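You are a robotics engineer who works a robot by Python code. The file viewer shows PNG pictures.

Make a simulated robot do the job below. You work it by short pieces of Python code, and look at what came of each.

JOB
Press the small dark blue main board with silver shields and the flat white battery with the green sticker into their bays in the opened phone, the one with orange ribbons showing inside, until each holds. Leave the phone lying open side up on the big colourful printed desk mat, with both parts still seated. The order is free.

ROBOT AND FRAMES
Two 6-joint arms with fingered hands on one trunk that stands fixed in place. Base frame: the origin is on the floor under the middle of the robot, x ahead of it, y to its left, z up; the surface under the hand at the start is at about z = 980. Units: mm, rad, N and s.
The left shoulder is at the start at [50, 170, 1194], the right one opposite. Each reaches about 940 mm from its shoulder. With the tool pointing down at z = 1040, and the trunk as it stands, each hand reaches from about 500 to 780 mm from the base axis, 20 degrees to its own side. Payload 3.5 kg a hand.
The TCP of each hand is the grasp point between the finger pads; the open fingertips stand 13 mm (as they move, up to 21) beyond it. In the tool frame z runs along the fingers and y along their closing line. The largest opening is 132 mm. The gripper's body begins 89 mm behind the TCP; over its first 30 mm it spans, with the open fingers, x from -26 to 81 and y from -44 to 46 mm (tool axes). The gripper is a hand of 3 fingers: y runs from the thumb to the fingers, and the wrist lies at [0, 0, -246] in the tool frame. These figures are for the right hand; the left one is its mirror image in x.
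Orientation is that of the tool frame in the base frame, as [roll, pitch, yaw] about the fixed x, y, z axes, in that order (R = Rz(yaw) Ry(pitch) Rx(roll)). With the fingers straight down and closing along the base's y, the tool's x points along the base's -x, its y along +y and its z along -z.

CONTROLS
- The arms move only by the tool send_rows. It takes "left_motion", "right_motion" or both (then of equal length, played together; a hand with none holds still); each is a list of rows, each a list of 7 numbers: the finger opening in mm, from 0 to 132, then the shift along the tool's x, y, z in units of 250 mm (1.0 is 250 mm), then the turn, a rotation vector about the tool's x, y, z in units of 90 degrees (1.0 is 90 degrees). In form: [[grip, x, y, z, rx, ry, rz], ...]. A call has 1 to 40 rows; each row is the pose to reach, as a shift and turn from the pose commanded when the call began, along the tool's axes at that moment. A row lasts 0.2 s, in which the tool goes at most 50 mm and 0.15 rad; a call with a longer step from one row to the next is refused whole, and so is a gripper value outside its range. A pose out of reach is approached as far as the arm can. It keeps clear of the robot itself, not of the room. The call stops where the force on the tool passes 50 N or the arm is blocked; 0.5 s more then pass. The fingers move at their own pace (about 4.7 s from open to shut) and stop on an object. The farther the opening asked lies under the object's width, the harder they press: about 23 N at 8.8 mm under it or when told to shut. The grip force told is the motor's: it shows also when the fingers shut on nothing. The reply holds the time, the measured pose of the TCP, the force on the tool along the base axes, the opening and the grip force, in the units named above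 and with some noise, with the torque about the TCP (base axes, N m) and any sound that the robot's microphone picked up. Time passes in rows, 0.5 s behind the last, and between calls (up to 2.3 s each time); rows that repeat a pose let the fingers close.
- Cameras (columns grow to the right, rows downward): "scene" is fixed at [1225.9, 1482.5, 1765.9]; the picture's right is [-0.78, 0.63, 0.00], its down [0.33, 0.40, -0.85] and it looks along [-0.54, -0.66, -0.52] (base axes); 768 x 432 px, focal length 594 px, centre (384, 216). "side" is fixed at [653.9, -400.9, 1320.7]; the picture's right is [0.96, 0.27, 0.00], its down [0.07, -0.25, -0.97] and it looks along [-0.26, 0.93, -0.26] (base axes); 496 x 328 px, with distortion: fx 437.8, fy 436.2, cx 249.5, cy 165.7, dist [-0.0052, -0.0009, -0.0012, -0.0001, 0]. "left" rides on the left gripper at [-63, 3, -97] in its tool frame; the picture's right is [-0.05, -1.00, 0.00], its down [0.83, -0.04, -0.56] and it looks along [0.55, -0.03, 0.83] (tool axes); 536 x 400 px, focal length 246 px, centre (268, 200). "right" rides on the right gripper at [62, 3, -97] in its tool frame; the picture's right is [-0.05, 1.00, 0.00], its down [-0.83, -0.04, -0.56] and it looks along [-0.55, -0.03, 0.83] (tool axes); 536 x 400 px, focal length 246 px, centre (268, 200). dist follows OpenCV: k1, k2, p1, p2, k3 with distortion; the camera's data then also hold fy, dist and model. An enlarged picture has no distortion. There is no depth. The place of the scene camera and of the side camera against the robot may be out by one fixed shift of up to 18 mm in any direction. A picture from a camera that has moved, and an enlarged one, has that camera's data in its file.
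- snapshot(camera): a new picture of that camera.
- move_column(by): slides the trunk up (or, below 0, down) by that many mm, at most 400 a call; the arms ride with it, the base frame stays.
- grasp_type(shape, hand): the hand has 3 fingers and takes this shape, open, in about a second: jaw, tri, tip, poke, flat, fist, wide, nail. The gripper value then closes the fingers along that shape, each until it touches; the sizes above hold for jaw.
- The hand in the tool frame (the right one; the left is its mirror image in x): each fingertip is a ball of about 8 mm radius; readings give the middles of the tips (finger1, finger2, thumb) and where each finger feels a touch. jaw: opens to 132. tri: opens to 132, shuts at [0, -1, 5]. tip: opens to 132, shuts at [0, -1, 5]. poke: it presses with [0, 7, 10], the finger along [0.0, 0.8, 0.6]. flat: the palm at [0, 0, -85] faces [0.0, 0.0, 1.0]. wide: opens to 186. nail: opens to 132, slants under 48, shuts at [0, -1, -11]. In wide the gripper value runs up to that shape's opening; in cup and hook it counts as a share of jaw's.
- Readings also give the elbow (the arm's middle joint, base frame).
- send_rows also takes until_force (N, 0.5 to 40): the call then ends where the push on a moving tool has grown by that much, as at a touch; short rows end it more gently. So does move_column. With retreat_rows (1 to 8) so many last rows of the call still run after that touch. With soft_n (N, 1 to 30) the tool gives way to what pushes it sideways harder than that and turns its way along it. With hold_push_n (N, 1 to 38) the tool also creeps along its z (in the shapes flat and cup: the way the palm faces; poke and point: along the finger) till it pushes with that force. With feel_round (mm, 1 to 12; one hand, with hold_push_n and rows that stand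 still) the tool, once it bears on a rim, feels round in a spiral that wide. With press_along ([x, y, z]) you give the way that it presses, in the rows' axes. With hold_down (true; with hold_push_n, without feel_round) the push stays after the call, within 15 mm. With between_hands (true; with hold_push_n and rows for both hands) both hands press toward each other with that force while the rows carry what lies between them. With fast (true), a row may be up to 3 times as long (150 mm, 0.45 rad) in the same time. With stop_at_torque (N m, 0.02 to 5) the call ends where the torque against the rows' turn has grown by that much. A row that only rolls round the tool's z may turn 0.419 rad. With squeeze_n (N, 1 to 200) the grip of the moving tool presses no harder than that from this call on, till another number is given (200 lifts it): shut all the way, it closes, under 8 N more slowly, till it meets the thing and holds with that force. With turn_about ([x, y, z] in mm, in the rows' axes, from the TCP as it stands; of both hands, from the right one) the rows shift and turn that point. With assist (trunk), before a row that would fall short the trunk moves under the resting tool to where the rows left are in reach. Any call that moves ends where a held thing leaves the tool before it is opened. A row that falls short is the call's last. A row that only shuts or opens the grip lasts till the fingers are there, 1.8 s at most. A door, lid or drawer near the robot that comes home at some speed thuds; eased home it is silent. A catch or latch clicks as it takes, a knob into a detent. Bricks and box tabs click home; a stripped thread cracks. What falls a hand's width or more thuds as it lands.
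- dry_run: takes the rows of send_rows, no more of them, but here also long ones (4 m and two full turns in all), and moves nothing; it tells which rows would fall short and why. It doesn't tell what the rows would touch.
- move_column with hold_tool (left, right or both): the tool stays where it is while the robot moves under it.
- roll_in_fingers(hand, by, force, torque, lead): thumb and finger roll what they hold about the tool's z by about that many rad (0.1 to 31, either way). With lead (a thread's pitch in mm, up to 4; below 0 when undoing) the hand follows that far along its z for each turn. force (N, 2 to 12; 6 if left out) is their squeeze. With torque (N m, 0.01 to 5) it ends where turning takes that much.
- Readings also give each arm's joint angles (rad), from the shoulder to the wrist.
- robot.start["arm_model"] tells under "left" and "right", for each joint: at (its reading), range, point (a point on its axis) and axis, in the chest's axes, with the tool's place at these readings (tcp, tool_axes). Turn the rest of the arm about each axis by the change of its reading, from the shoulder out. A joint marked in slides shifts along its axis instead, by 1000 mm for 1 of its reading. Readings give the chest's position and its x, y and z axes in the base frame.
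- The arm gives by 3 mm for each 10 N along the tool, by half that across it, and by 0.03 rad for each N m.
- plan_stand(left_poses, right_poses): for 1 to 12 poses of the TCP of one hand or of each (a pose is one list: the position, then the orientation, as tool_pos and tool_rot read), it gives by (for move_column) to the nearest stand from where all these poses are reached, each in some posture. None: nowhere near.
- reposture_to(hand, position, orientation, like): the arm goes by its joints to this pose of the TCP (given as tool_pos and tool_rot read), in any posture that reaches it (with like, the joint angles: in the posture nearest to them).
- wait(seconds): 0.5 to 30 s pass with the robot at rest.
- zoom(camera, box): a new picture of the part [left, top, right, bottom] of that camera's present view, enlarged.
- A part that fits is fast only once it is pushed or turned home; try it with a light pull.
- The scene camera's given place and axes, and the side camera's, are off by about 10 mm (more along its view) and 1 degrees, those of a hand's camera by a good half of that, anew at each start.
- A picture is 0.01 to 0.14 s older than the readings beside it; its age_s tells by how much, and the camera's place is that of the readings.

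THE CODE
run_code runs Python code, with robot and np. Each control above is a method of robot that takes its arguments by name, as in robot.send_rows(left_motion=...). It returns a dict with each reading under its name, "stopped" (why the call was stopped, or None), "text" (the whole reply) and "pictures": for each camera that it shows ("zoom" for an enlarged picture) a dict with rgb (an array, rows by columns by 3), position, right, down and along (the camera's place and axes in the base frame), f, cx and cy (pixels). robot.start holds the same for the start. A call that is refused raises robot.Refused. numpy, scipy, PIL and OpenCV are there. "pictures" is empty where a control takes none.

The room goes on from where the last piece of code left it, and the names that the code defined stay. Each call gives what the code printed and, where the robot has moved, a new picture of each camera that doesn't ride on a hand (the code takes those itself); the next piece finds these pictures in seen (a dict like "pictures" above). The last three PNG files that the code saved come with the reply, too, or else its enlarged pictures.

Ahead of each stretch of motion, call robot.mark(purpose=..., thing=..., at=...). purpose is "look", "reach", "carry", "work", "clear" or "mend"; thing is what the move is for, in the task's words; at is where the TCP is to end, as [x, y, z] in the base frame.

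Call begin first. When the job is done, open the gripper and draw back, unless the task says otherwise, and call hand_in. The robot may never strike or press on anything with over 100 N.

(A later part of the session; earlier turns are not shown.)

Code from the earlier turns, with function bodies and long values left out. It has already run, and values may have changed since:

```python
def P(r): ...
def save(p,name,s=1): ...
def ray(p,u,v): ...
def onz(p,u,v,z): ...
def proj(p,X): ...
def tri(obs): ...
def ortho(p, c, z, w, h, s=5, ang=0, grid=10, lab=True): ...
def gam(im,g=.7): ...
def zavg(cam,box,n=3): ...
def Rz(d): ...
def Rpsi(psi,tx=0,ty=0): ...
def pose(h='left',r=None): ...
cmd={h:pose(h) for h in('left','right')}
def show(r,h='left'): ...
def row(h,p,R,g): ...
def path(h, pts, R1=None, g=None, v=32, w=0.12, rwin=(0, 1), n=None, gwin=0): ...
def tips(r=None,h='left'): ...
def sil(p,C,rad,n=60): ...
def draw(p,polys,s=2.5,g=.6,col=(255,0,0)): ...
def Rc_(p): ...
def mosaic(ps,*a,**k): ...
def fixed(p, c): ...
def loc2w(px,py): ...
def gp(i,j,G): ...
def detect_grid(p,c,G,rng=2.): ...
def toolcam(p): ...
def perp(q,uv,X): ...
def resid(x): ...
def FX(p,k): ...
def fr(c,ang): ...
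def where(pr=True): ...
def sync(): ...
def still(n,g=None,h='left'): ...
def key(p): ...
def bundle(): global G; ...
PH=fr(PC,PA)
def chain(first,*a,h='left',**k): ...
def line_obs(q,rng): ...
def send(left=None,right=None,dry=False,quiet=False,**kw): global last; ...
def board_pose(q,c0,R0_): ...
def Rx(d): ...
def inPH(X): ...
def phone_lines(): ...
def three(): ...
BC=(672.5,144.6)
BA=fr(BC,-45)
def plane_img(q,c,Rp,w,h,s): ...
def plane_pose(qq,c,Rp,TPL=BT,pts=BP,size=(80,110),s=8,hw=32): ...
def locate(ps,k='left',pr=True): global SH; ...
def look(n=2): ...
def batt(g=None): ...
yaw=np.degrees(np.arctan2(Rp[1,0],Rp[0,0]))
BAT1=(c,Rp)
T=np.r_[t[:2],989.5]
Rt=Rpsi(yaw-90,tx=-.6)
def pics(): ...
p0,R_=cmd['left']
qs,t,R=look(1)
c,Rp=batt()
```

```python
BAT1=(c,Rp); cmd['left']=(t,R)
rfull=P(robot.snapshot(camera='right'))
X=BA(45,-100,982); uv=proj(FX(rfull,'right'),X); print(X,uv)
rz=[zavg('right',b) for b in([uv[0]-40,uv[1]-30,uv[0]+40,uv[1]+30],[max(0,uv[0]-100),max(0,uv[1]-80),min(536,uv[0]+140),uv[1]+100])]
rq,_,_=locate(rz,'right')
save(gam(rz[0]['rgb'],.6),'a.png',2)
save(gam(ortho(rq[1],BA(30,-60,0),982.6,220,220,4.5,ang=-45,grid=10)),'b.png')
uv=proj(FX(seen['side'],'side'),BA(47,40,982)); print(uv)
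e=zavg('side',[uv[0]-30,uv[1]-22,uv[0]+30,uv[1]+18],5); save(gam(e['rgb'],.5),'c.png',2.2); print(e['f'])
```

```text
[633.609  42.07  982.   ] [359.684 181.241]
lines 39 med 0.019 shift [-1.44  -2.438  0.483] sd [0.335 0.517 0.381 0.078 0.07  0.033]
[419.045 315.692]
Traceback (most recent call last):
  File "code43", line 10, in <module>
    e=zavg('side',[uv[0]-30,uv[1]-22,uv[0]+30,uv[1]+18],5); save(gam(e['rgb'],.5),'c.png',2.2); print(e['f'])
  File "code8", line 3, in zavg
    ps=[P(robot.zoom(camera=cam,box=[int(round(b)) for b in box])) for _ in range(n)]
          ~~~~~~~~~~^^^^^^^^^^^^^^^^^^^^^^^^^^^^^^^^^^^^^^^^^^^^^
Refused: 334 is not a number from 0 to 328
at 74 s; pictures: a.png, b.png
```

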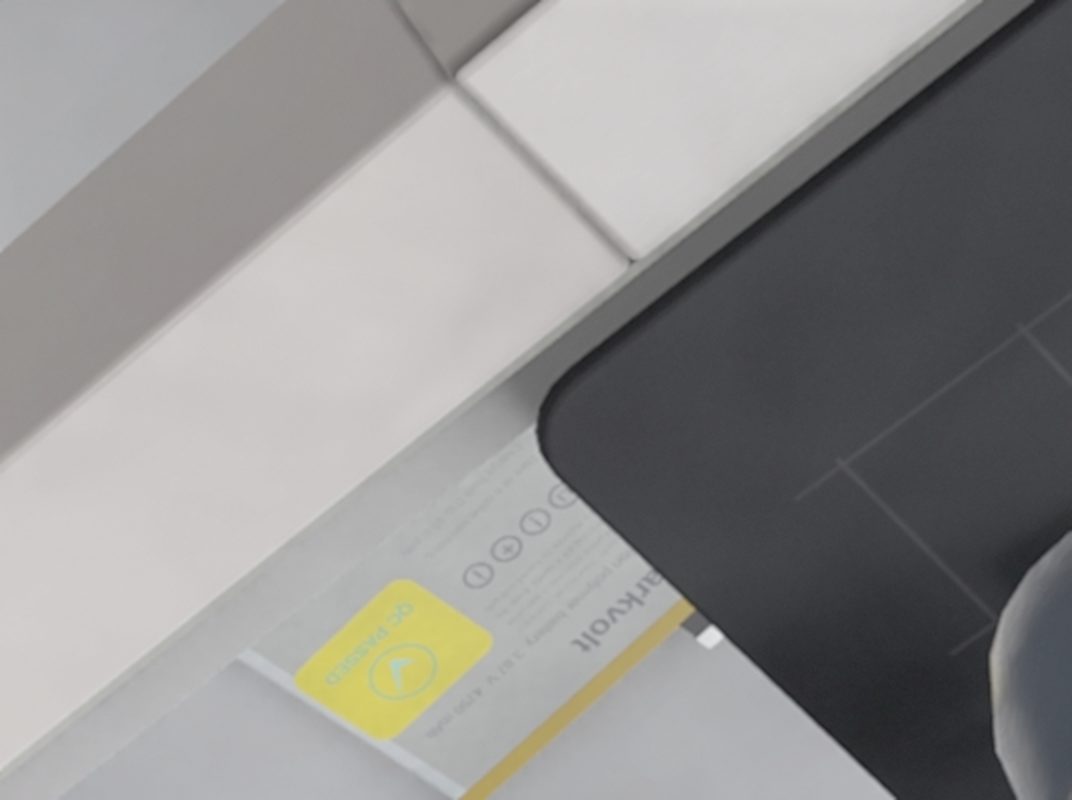

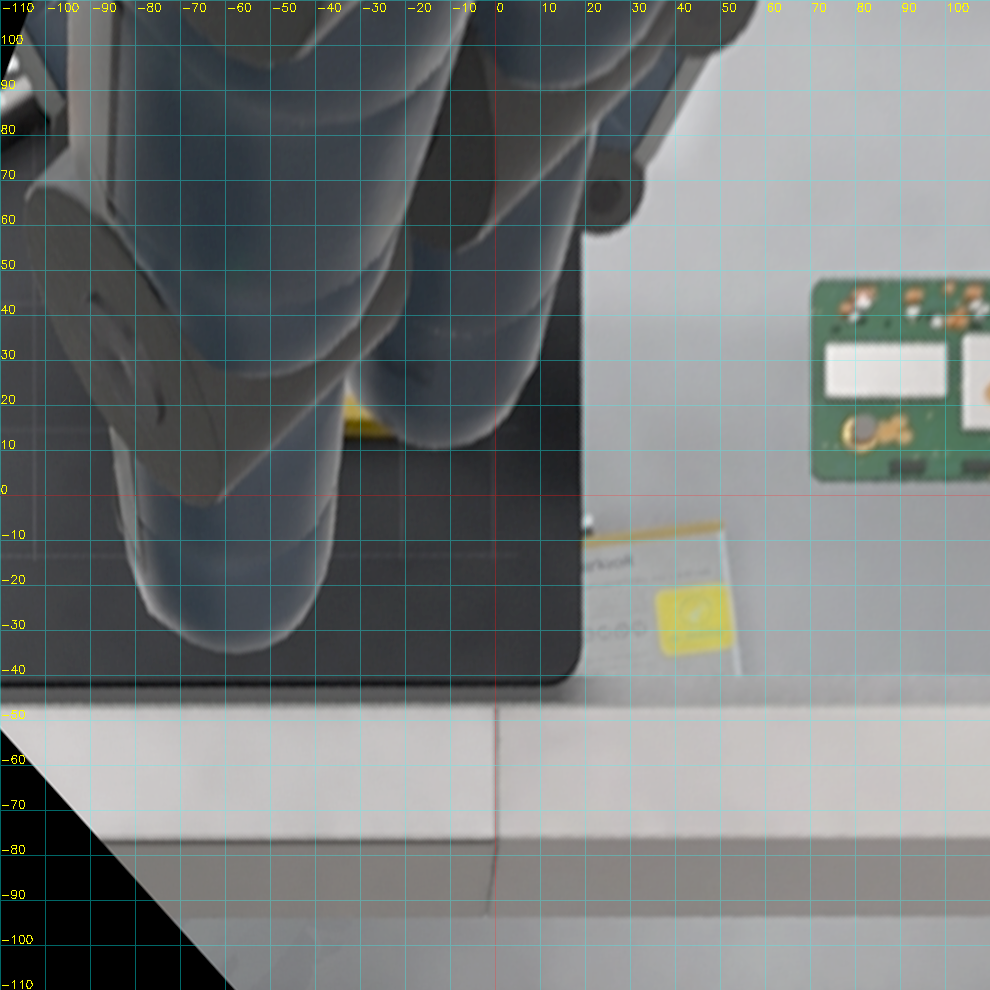

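```python
e=zavg('side',[430,280,490,320],6); e2=zavg('side',[245,285,310,328],6); e3=zavg('scene',[215,163,263,190],4); e4=zavg('scene',[190,220,238,247],4)
save(gam(np.hstack([e['rgb'],e2['rgb']]),.5),'a.png',1.5)
q=FX(e,'side'); X=BA(49,100,982.6); d=Rz(45)@(X-q['position']); print('side slope x',d[0]/d[2])
A=ortho(q,X,982.6,30,30,14,ang=-45,grid=5)
q=FX(e2,'side'); X=BA(-80,-110,982.6); d=Rz(45)@(X-q['position']); print('side slope y',d[1]/d[2],proj(q,X))
B=ortho(q,X,982.6,30,30,14,ang=-45,grid=5)
X=BA(35,-110,982.6); d=Rz(45)@(X-rq[0]['position']); print('right slope',d[:2]/d[2])
C_=ortho(rq[0],X,982.6,30,30,14,ang=-45,grid=5)
q=FX(e3,'scene'); d=Rz(45)@(X-q['position']); print('scene slope',d[:2]/d[2])
D=ortho(q,X,982.6,30,30,14,ang=-45,grid=5)
save(gam(np.vstack([np.hstack([A,B]),np.hstack([C_,D])]),.5),'b.png',1.3)
save(gam(np.vstack([e3['rgb'],e4['rgb']]),.55),'c.png',1.3)
```

```text
side slope x 0.956911325273325
side slope y -0.8331955248261116 [207.567 109.886]
right slope [-0.099 -0.673]
scene slope [-0.761  1.865]
at 74 s; pictures: a.png, b.png, c.png
```

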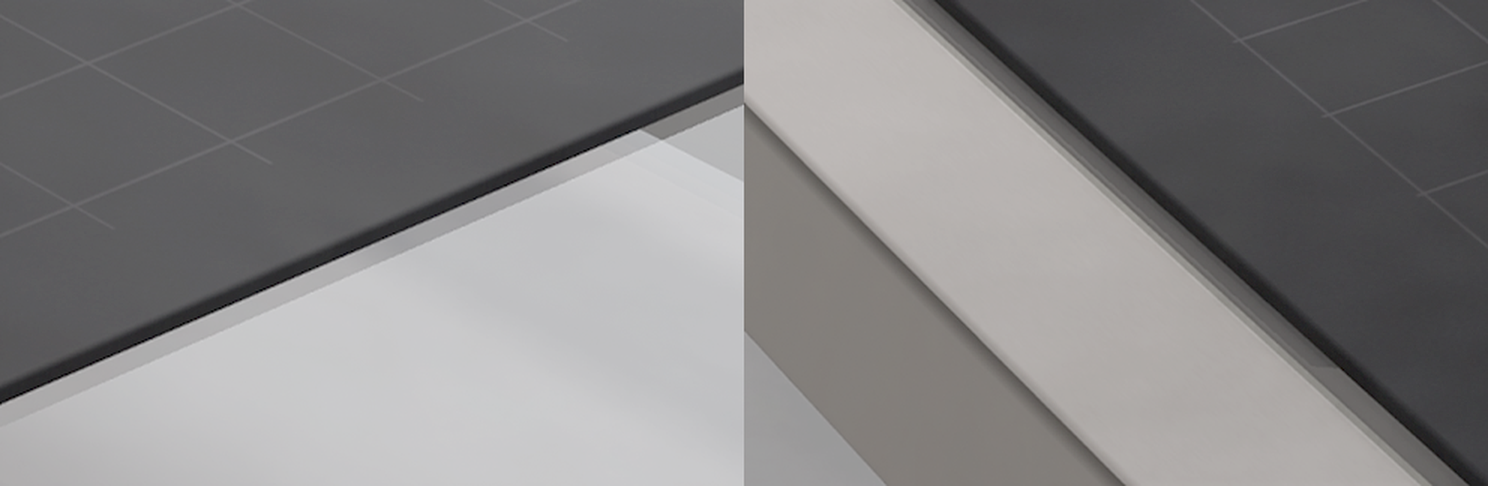

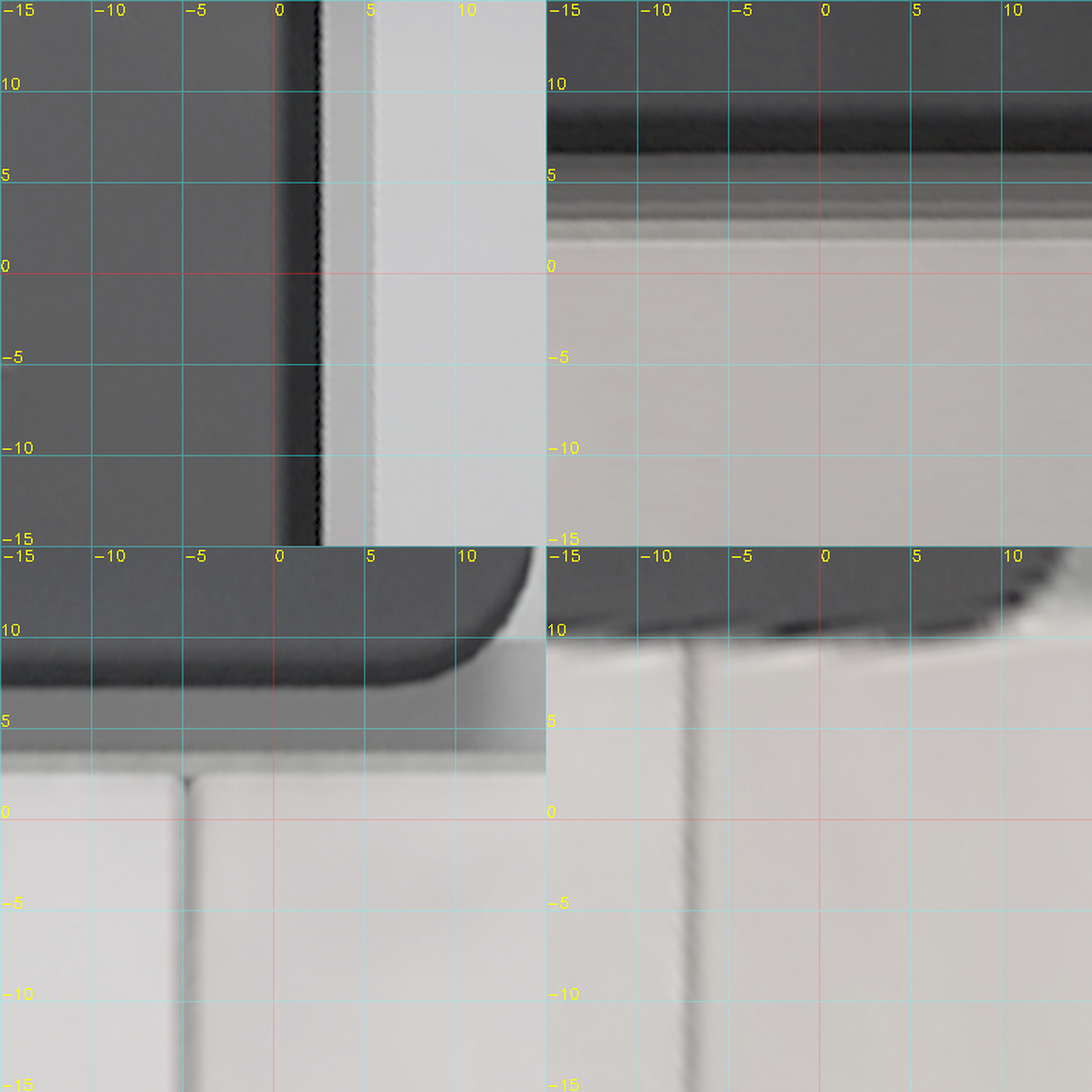

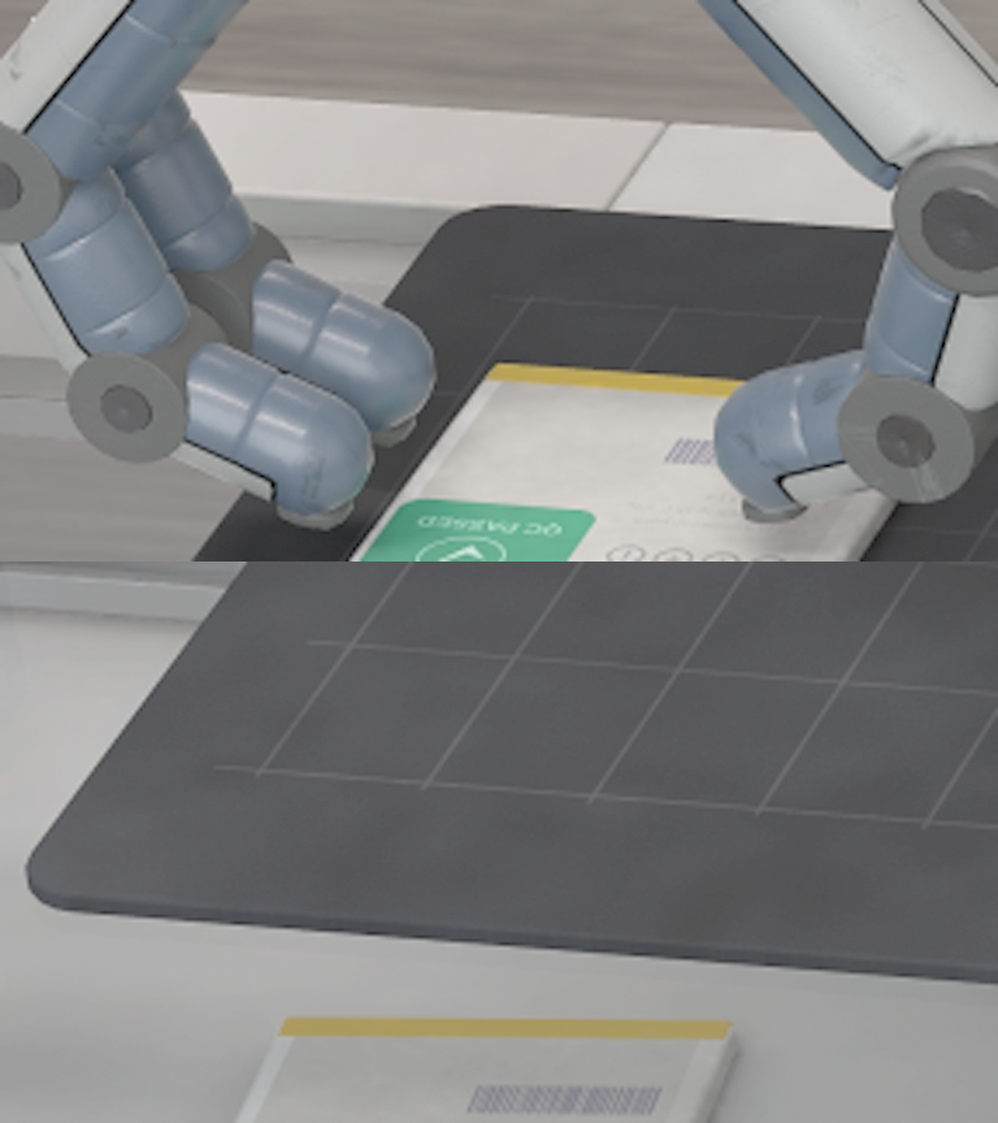

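```python
def inBA(X): return Rz(45)@(np.array(X)-np.r_[BC,0])
c,Rp=BAT1; yaw=np.degrees(np.arctan2(Rp[1,0],Rp[0,0]))
T=c+Rp@[0.6,0,0]; T[2]=1006
robot.mark(purpose='mend',thing='battery',at=[float(T[0]),float(T[1]),998.])
ps=chain([(t+[0,0,3],R,43),(t+[0,0,8],R,60)],[T+[0,0,2],T],Rpsi(yaw-90,tx=-.1),g=132,n=7)
rs=path('right',[[520,-122,1160]],n=len(ps))
send(ps,rs,quiet=True,squeeze_n=8)
last=robot.grasp_type(shape='jaw',hand='left')
send(path('left',[T-[0,0,6.5]],g=68,n=11))
qs,t,R=look(); c,Rp=batt(BAT1); print(inBA(c)); pics()
```

```text
stopped: None t 80.5
{'tool_pos': [665.5, 150.4, 999.8], 'tool_rot': [3.14, -0.001, 0.775], 'contact_force': [0.2, 0.2, -0.3], 'ft_torque': [0.03, 0.04, 0.0], 'grip_width': 68.1, 'grip_force': 0.1, 'shape': 'jaw', 'fingertips': [[-12.5, 41.4, 5.5], [12.1, 42.3, 6.2], [-0.4, -43.3, 4.2]], 'joint angles': [-0.031, 1.656, 0.0, 0.199, 0.002, -1.655, -0.764], "joints allow a turn about the tool's z of": [2.094, -3.665]}
{'trunk travel left (down, up)': [-679.0, 31.0], 'chest position': [1.0, 0.6, 1193.0]}
cmd [665.454 145.488 999.5  ]
lines 272 med 0.017 shift [-1.202 -4.319 -0.708] sd [0.029 0.028 0.02  0.007 0.01  0.007]
tool by grid [ 665.905  145.322 1000.065] minus cmd [ 0.451 -0.167  0.565] turn (tool axes) [-0.057  0.173  0.007]
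patches 21 rms 0.07
battery [665.04  145.935 986.967] in tool [-0.229 -1.079 13.094] [-0.251  0.012 89.995] in phone [ 82.353 -93.473 986.967] [   0.024   -0.016 -123.4  ]
[ -6.219  -4.331 986.967]
at 81 s; pictures: scene, side, a.png, b.png, c.png
```

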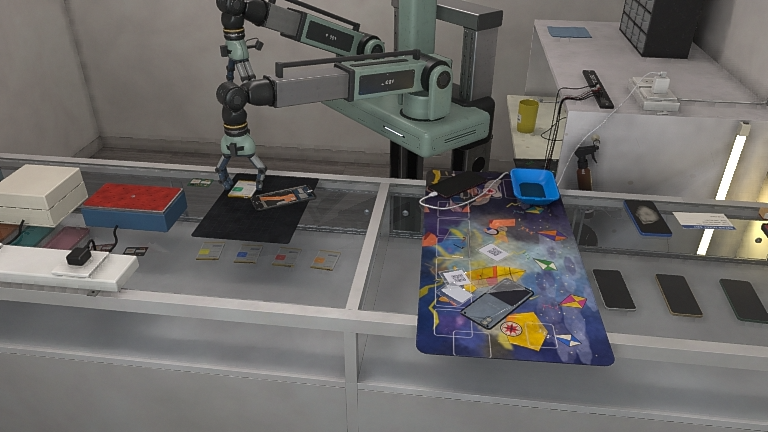

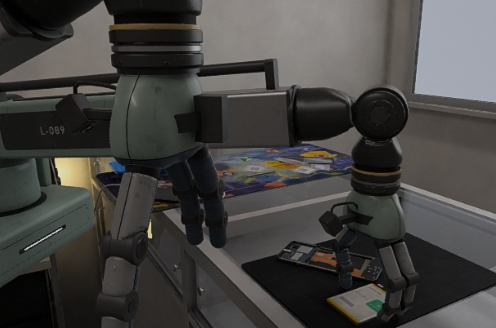

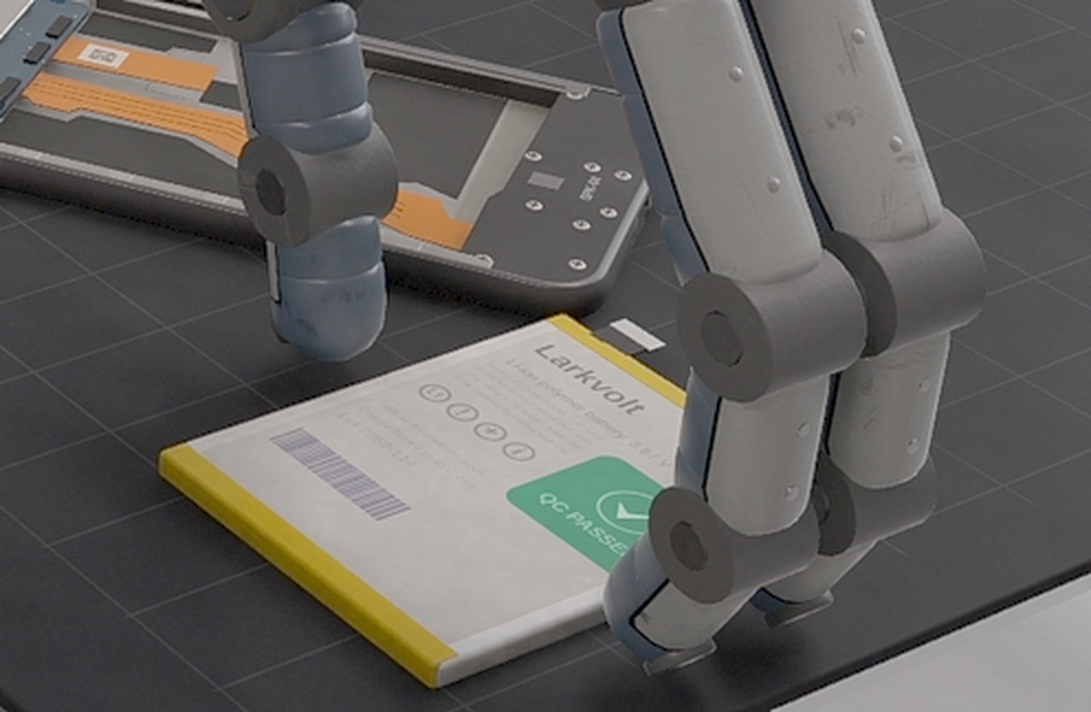

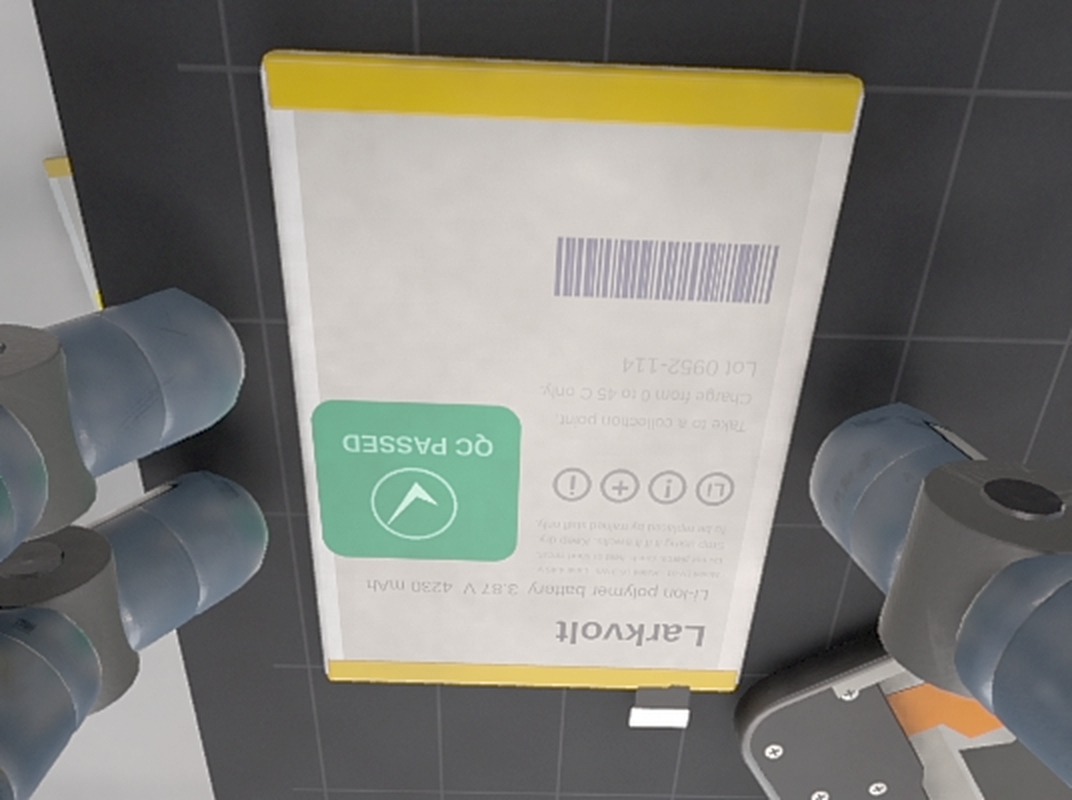

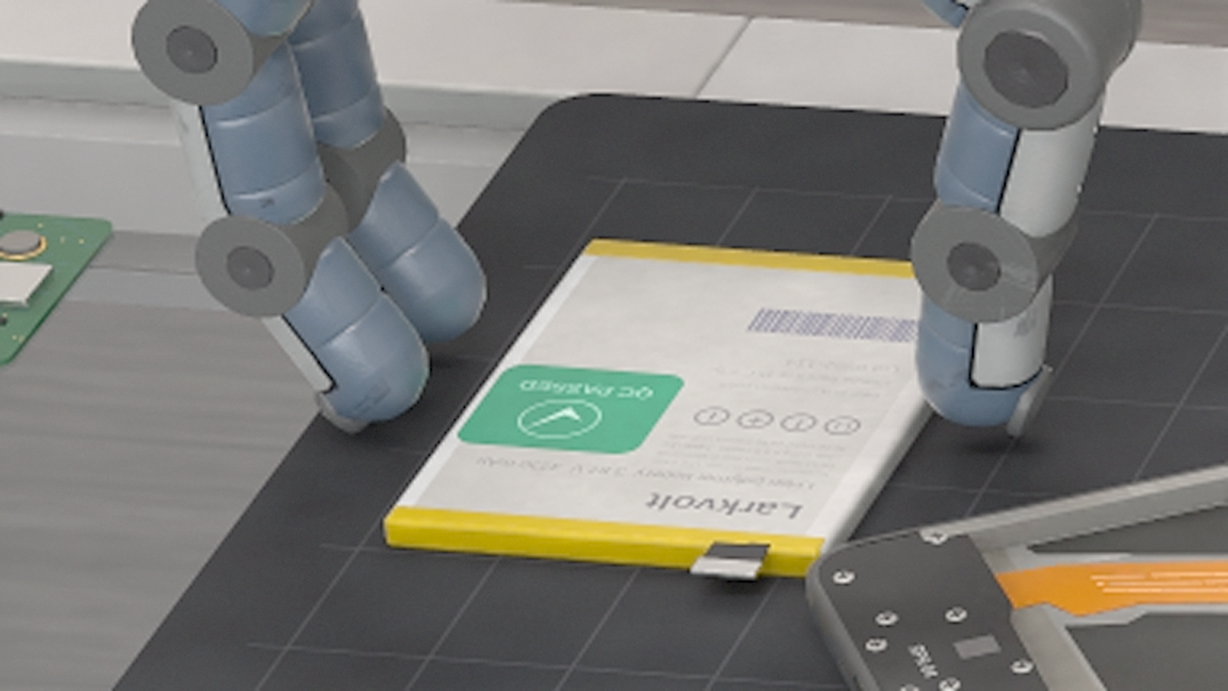

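```python
cmd['left']=(t,R); Rt=Rpsi(yaw-90,tx=-.8); T=np.r_[t[:2],997.6]+Rp@[-.4,0,0]
send([((t+T)/2,Rt,64),(T,Rt,64),(T,Rt,64),(T,Rt,64),(T,Rt,53),(T,Rt,53)],hold_push_n=4,squeeze_n=5)
qs,t,R=look(1); c,Rp=batt(BAT1); print(inBA(c)); pics()
```

```text
stopped: None t 82.6
{'tool_pos': [665.8, 150.0, 996.9], 'tool_rot': [3.131, 0.008, 0.774], 'contact_force': [-0.9, 0.6, 3.0], 'mean force': [-0.26, 0.15, 4.93], 'ft_torque': [-0.01, -0.01, -0.02], 'grip_width': 54.3, 'grip_force': 4.2, 'shape': 'jaw', 'fingertips': [[-12.1, 35.0, 5.2], [12.3, 35.0, 5.4], [0.0, -36.5, 4.2]], 'touch': [[-10.5, 30.7, 9.6], [11.6, 30.8, 10.3], [0.4, -32.2, 10.2]], 'joint angles': [-0.026, 1.651, 0.0, 0.197, 0.012, -1.649, -0.768], "joints allow a turn about the tool's z of": [2.094, -3.665]}
{'trunk travel left (down, up)': [-679.0, 31.0], 'chest position': [0.8, 0.6, 1192.9]}
cmd [665.8 150.  996.9]
lines 258 med 0.024 shift [-1.575 -3.098  0.362] sd [0.03  0.028 0.021 0.008 0.01  0.007]
tool by grid [664.869 146.138 997.367] minus cmd [-0.931 -3.862  0.467] turn (tool axes) [ 0.105 -0.224 -0.028]
patches 21 rms 0.08
battery [664.993 145.834 986.991] in tool [-0.083  0.177 10.379] [-0.355  0.708 89.956] in phone [ 82.328 -93.581 986.991] [  -0.02    -0.011 -123.406]
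[ -6.181  -4.436 986.991]
at 83 s; pictures: scene, side, a.png, b.png, c.png
```

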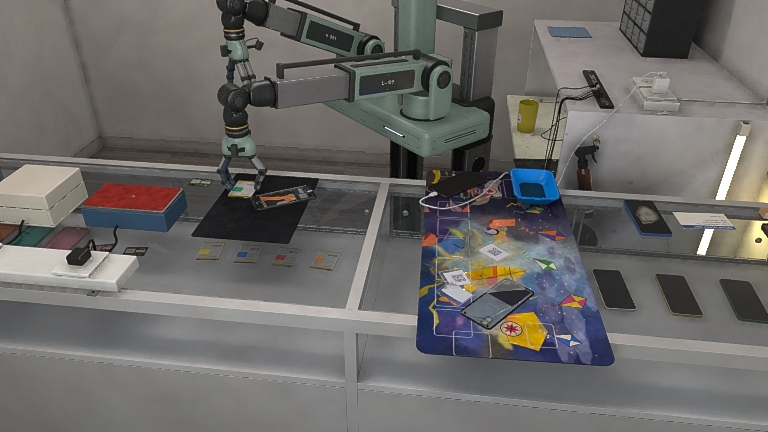

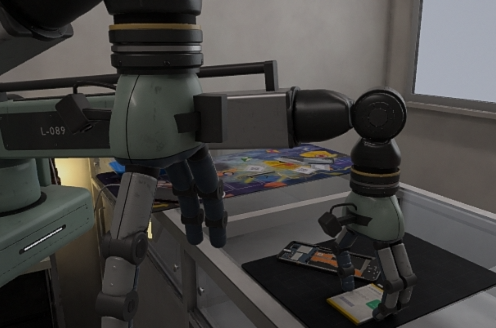

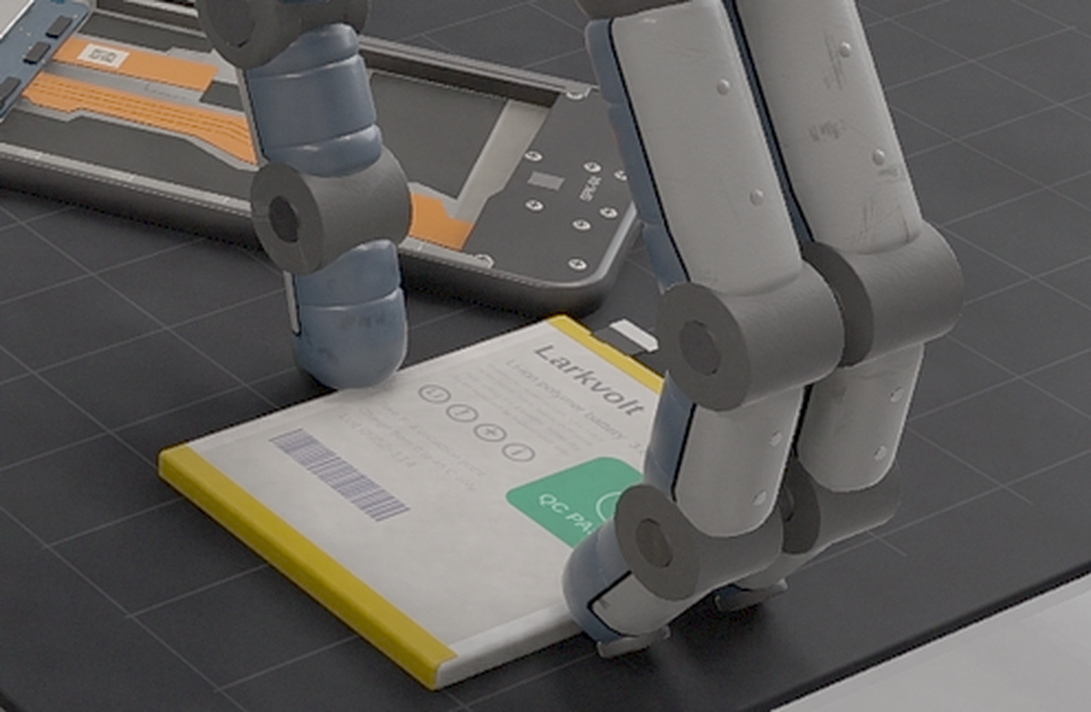

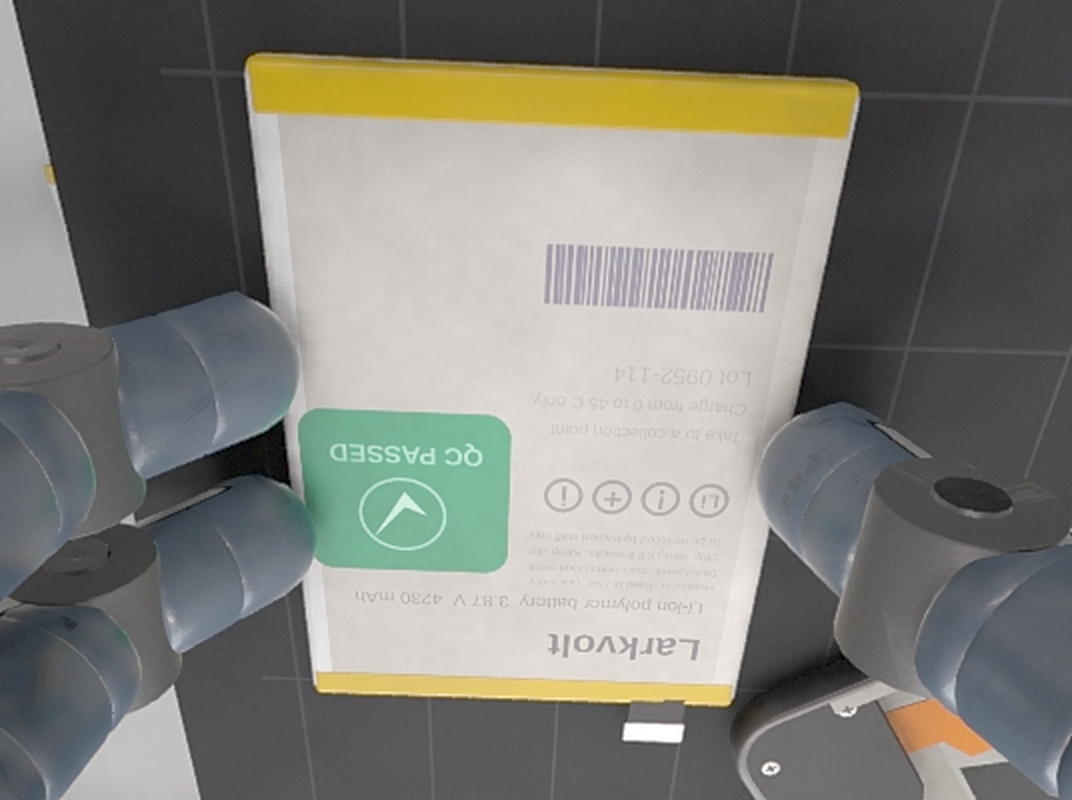

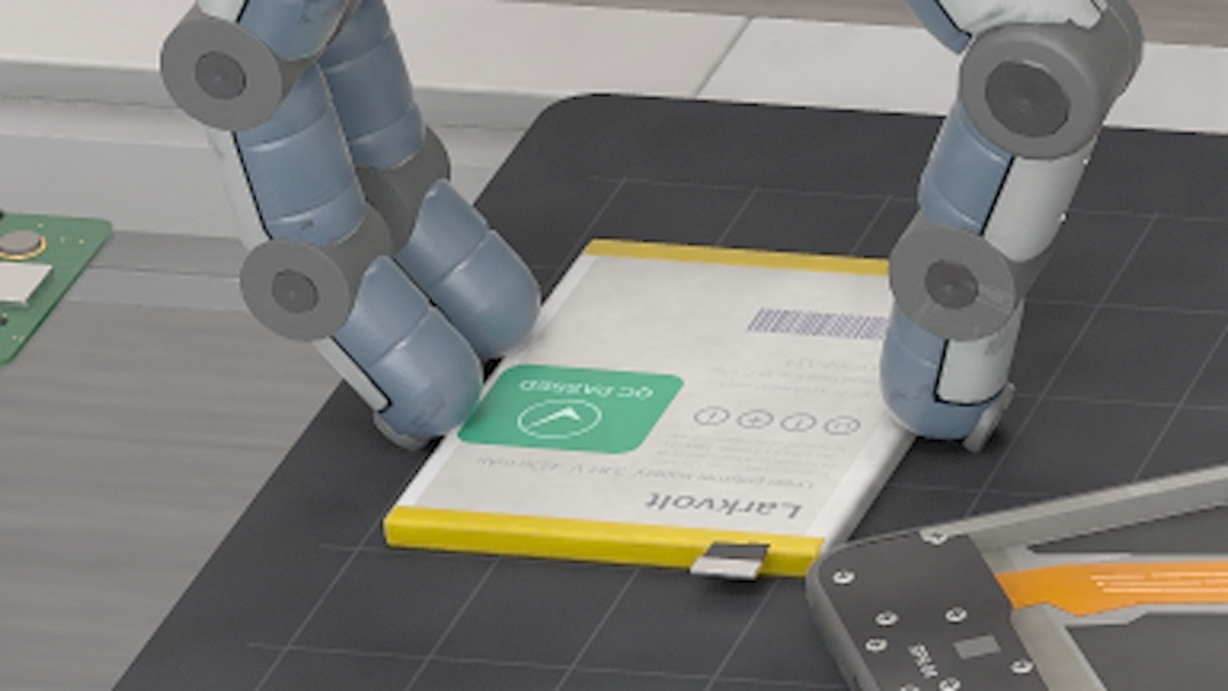

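```python
at,aR=R.T@(c-t),R.T@Rp; cmd['left']=(t,cmd['left'][1])
T=BA(34,-86.5,t[2])
robot.mark(purpose='mend',thing='battery',at=[float(v) for v in T])
ps=path('left',[T],Rpsi(-135+38,tx=-.8),n=14,rwin=(.15,1))
send(ps,dry=True)
send(ps[:6],hold_push_n=3)
qs,t,R=look(1)
def pics():
    uv=proj(FX(seen['scene'],'scene'),t-[0,0,8]); f3=zavg('scene',[uv[0]-32,uv[1]-18,uv[0]+32,uv[1]+18],2); save(gam(f3['rgb'],.6),'c.png',1.6)
    save(gam(qs[0]['rgb'],.6),'b.png',2)
    uv=proj(FX(seen['side'],'side'),t-[0,0,8]); v=min(uv[1],290); f1=zavg('side',[uv[0]-57,v-38,uv[0]+57,v+38],2); save(gam(f1['rgb'],.55),'a.png',2.2)
pics(); c,Rp=batt(); print(inBA(c))
```

```text
14 every row is in reach
left fingertips at the last pose, as now bent (base frame): [[670.0, 48.0, 991.0], [673.0, 72.0, 991.0], [601.0, 69.0, 991.0]]
stopped: None t 84.5
{'tool_pos': [653.9, 116.1, 997.3], 'tool_rot': [3.135, 0.001, 0.948], 'contact_force': [0.4, 2.2, 3.9], 'ft_torque': [0.05, 0.0, -0.06], 'grip_width': 52.9, 'grip_force': 1.4, 'shape': 'jaw', 'fingertips': [[-12.1, 34.7, 5.0], [12.3, 35.0, 5.4], [0.0, -36.5, 4.2]], 'touch': [[-11.0, 30.3, 11.3], [11.8, 30.8, 11.6], [0.2, -32.9, 10.6]], 'joint angles': [-0.086, 1.655, 0.0, 0.187, 0.005, -1.649, -0.538], "joints allow a turn about the tool's z of": [2.443, -3.491]}
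{'trunk travel left (down, up)': [-679.0, 31.0], 'chest position': [0.8, 0.7, 1193.0]}
cmd [653.9 116.1 997.3]
lines 286 med 0.021 shift [-0.388 -3.247  0.57 ] sd [0.026 0.016 0.021 0.004 0.007 0.004]
tool by grid [653.333 111.766 998.236] minus cmd [-0.567 -4.334  0.936] turn (tool axes) [ 0.272  0.114 -0.04 ]
patches 21 rms 0.1
battery [653.469 112.971 986.983] in tool [ 1.035 -0.697 11.249] [-0.488  0.32  88.259] in phone [  78.01  -128.138  986.983] [  -0.      -0.02  -115.291]
[  8.909 -35.822 986.983]
at 85 s; pictures: scene, side, c.png, b.png, a.png
```

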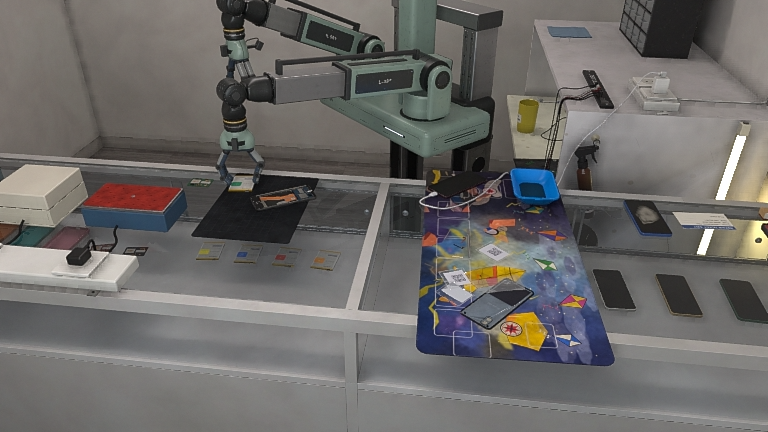

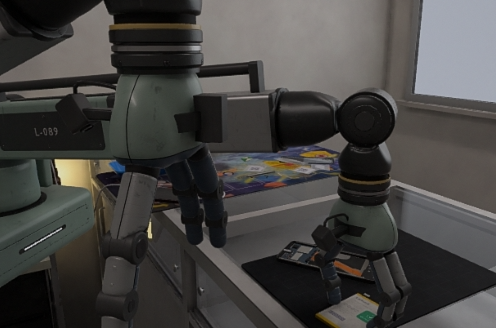

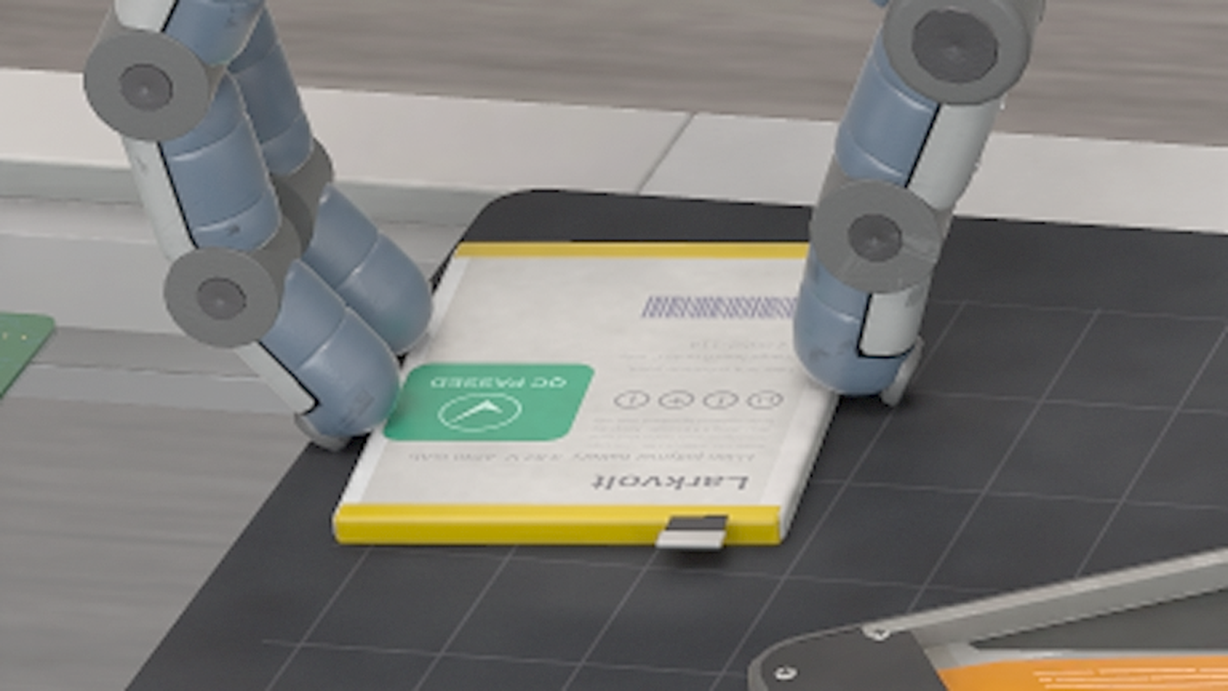

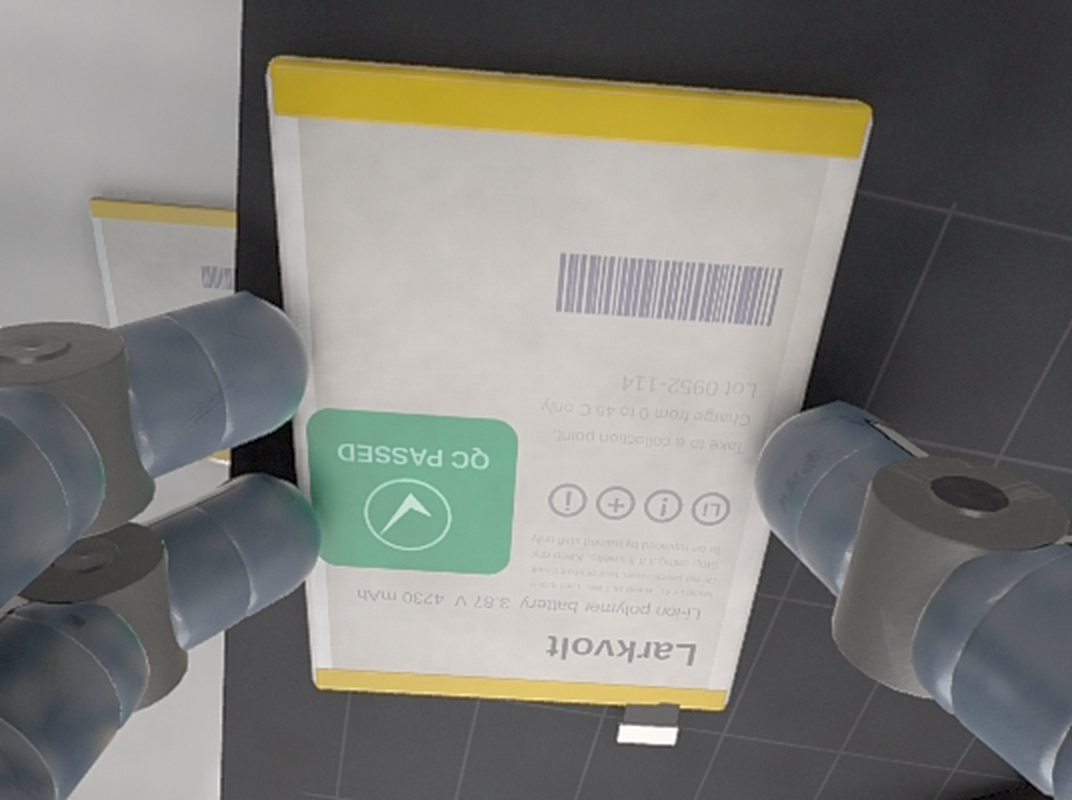

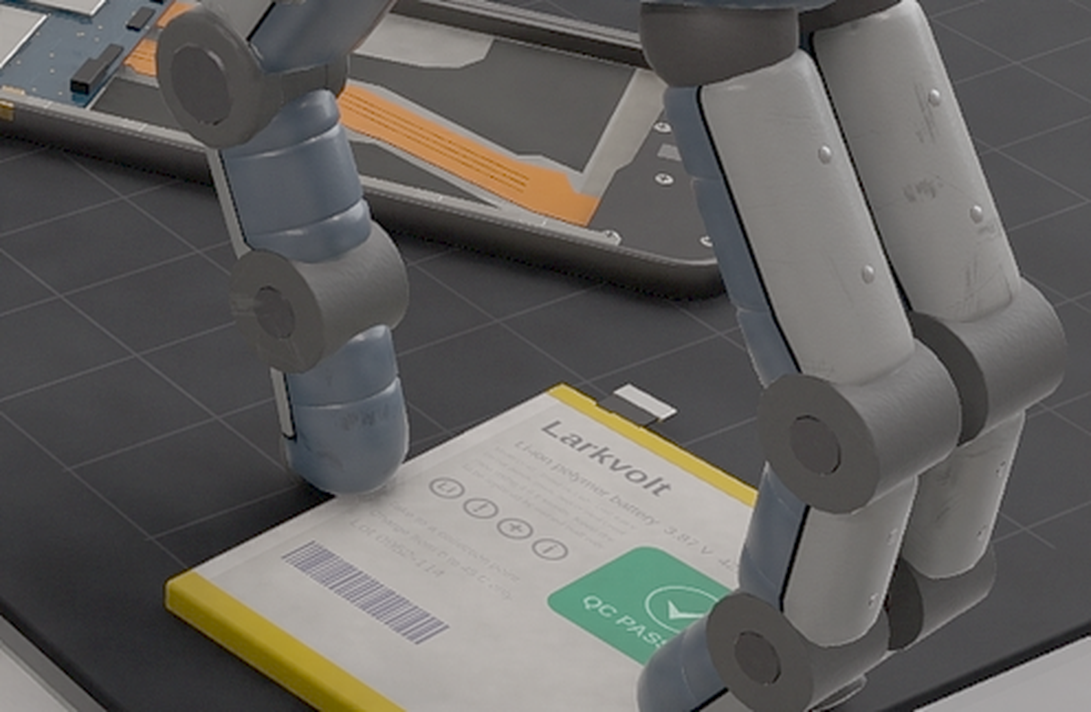

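```python
at,aR=R.T@(c-t),R.T@Rp; cmd['left']=(t,cmd['left'][1])
T=BA(34.5,-86.5,t[2])
send(path('left',[T],Rpsi(-135+41,tx=-.8),n=9),hold_push_n=3)
qs,t,R=look(1); pics(); c,Rp=batt(); print(inBA(c))
```

```text
stopped: stopped in row 8 (left hand): the held thing left the tool; the commanded pose is now the measured one t 86.5
{'tool_pos': [642.9, 83.1, 999.2], 'tool_rot': [3.142, -0.004, 1.3], 'contact_force': [-0.8, -0.6, 1.4], 'ft_torque': [-0.03, 0.03, 0.03], 'grip_width': 53.0, 'grip_force': 0.0, 'shape': 'jaw', 'fingertips': [[-12.3, 35.0, 5.4], [12.0, 34.0, 5.6], [0.0, -36.5, 4.2]], 'touch': [None, None, [0.0, -36.3, 12.4]], 'joint angles': [-0.147, 1.658, 0.0, 0.182, -0.002, -1.655, -0.124], "joints allow a turn about the tool's z of": [2.793, -3.142]}
{'trunk travel left (down, up)': [-679.0, 31.0], 'chest position': [1.0, 0.4, 1192.9], 'stopped in row 8 (left hand)': 'the held thing left the tool; the commanded pose is now the measured one'}
cmd [642.9  83.1 999.2]
lines 287 med 0.018 shift [-2.201 -5.794  0.236] sd [0.027 0.014 0.03  0.005 0.006 0.004]
tool by grid [641.68   76.376 999.767] minus cmd [-1.22  -6.724  0.567] turn (tool axes) [-0.266  0.104 -0.131]
patches 0 rms 0.0
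battery [641.346  77.609 988.522] in tool [ 1.035 -0.697 11.249] [-0.488  0.32  88.259] in phone [  73.633 -165.263  988.522] [  0.405   0.028 -94.923]
[ 25.34  -69.399 988.522]
at 86 s; pictures: scene, side, c.png, b.png, a.png
```

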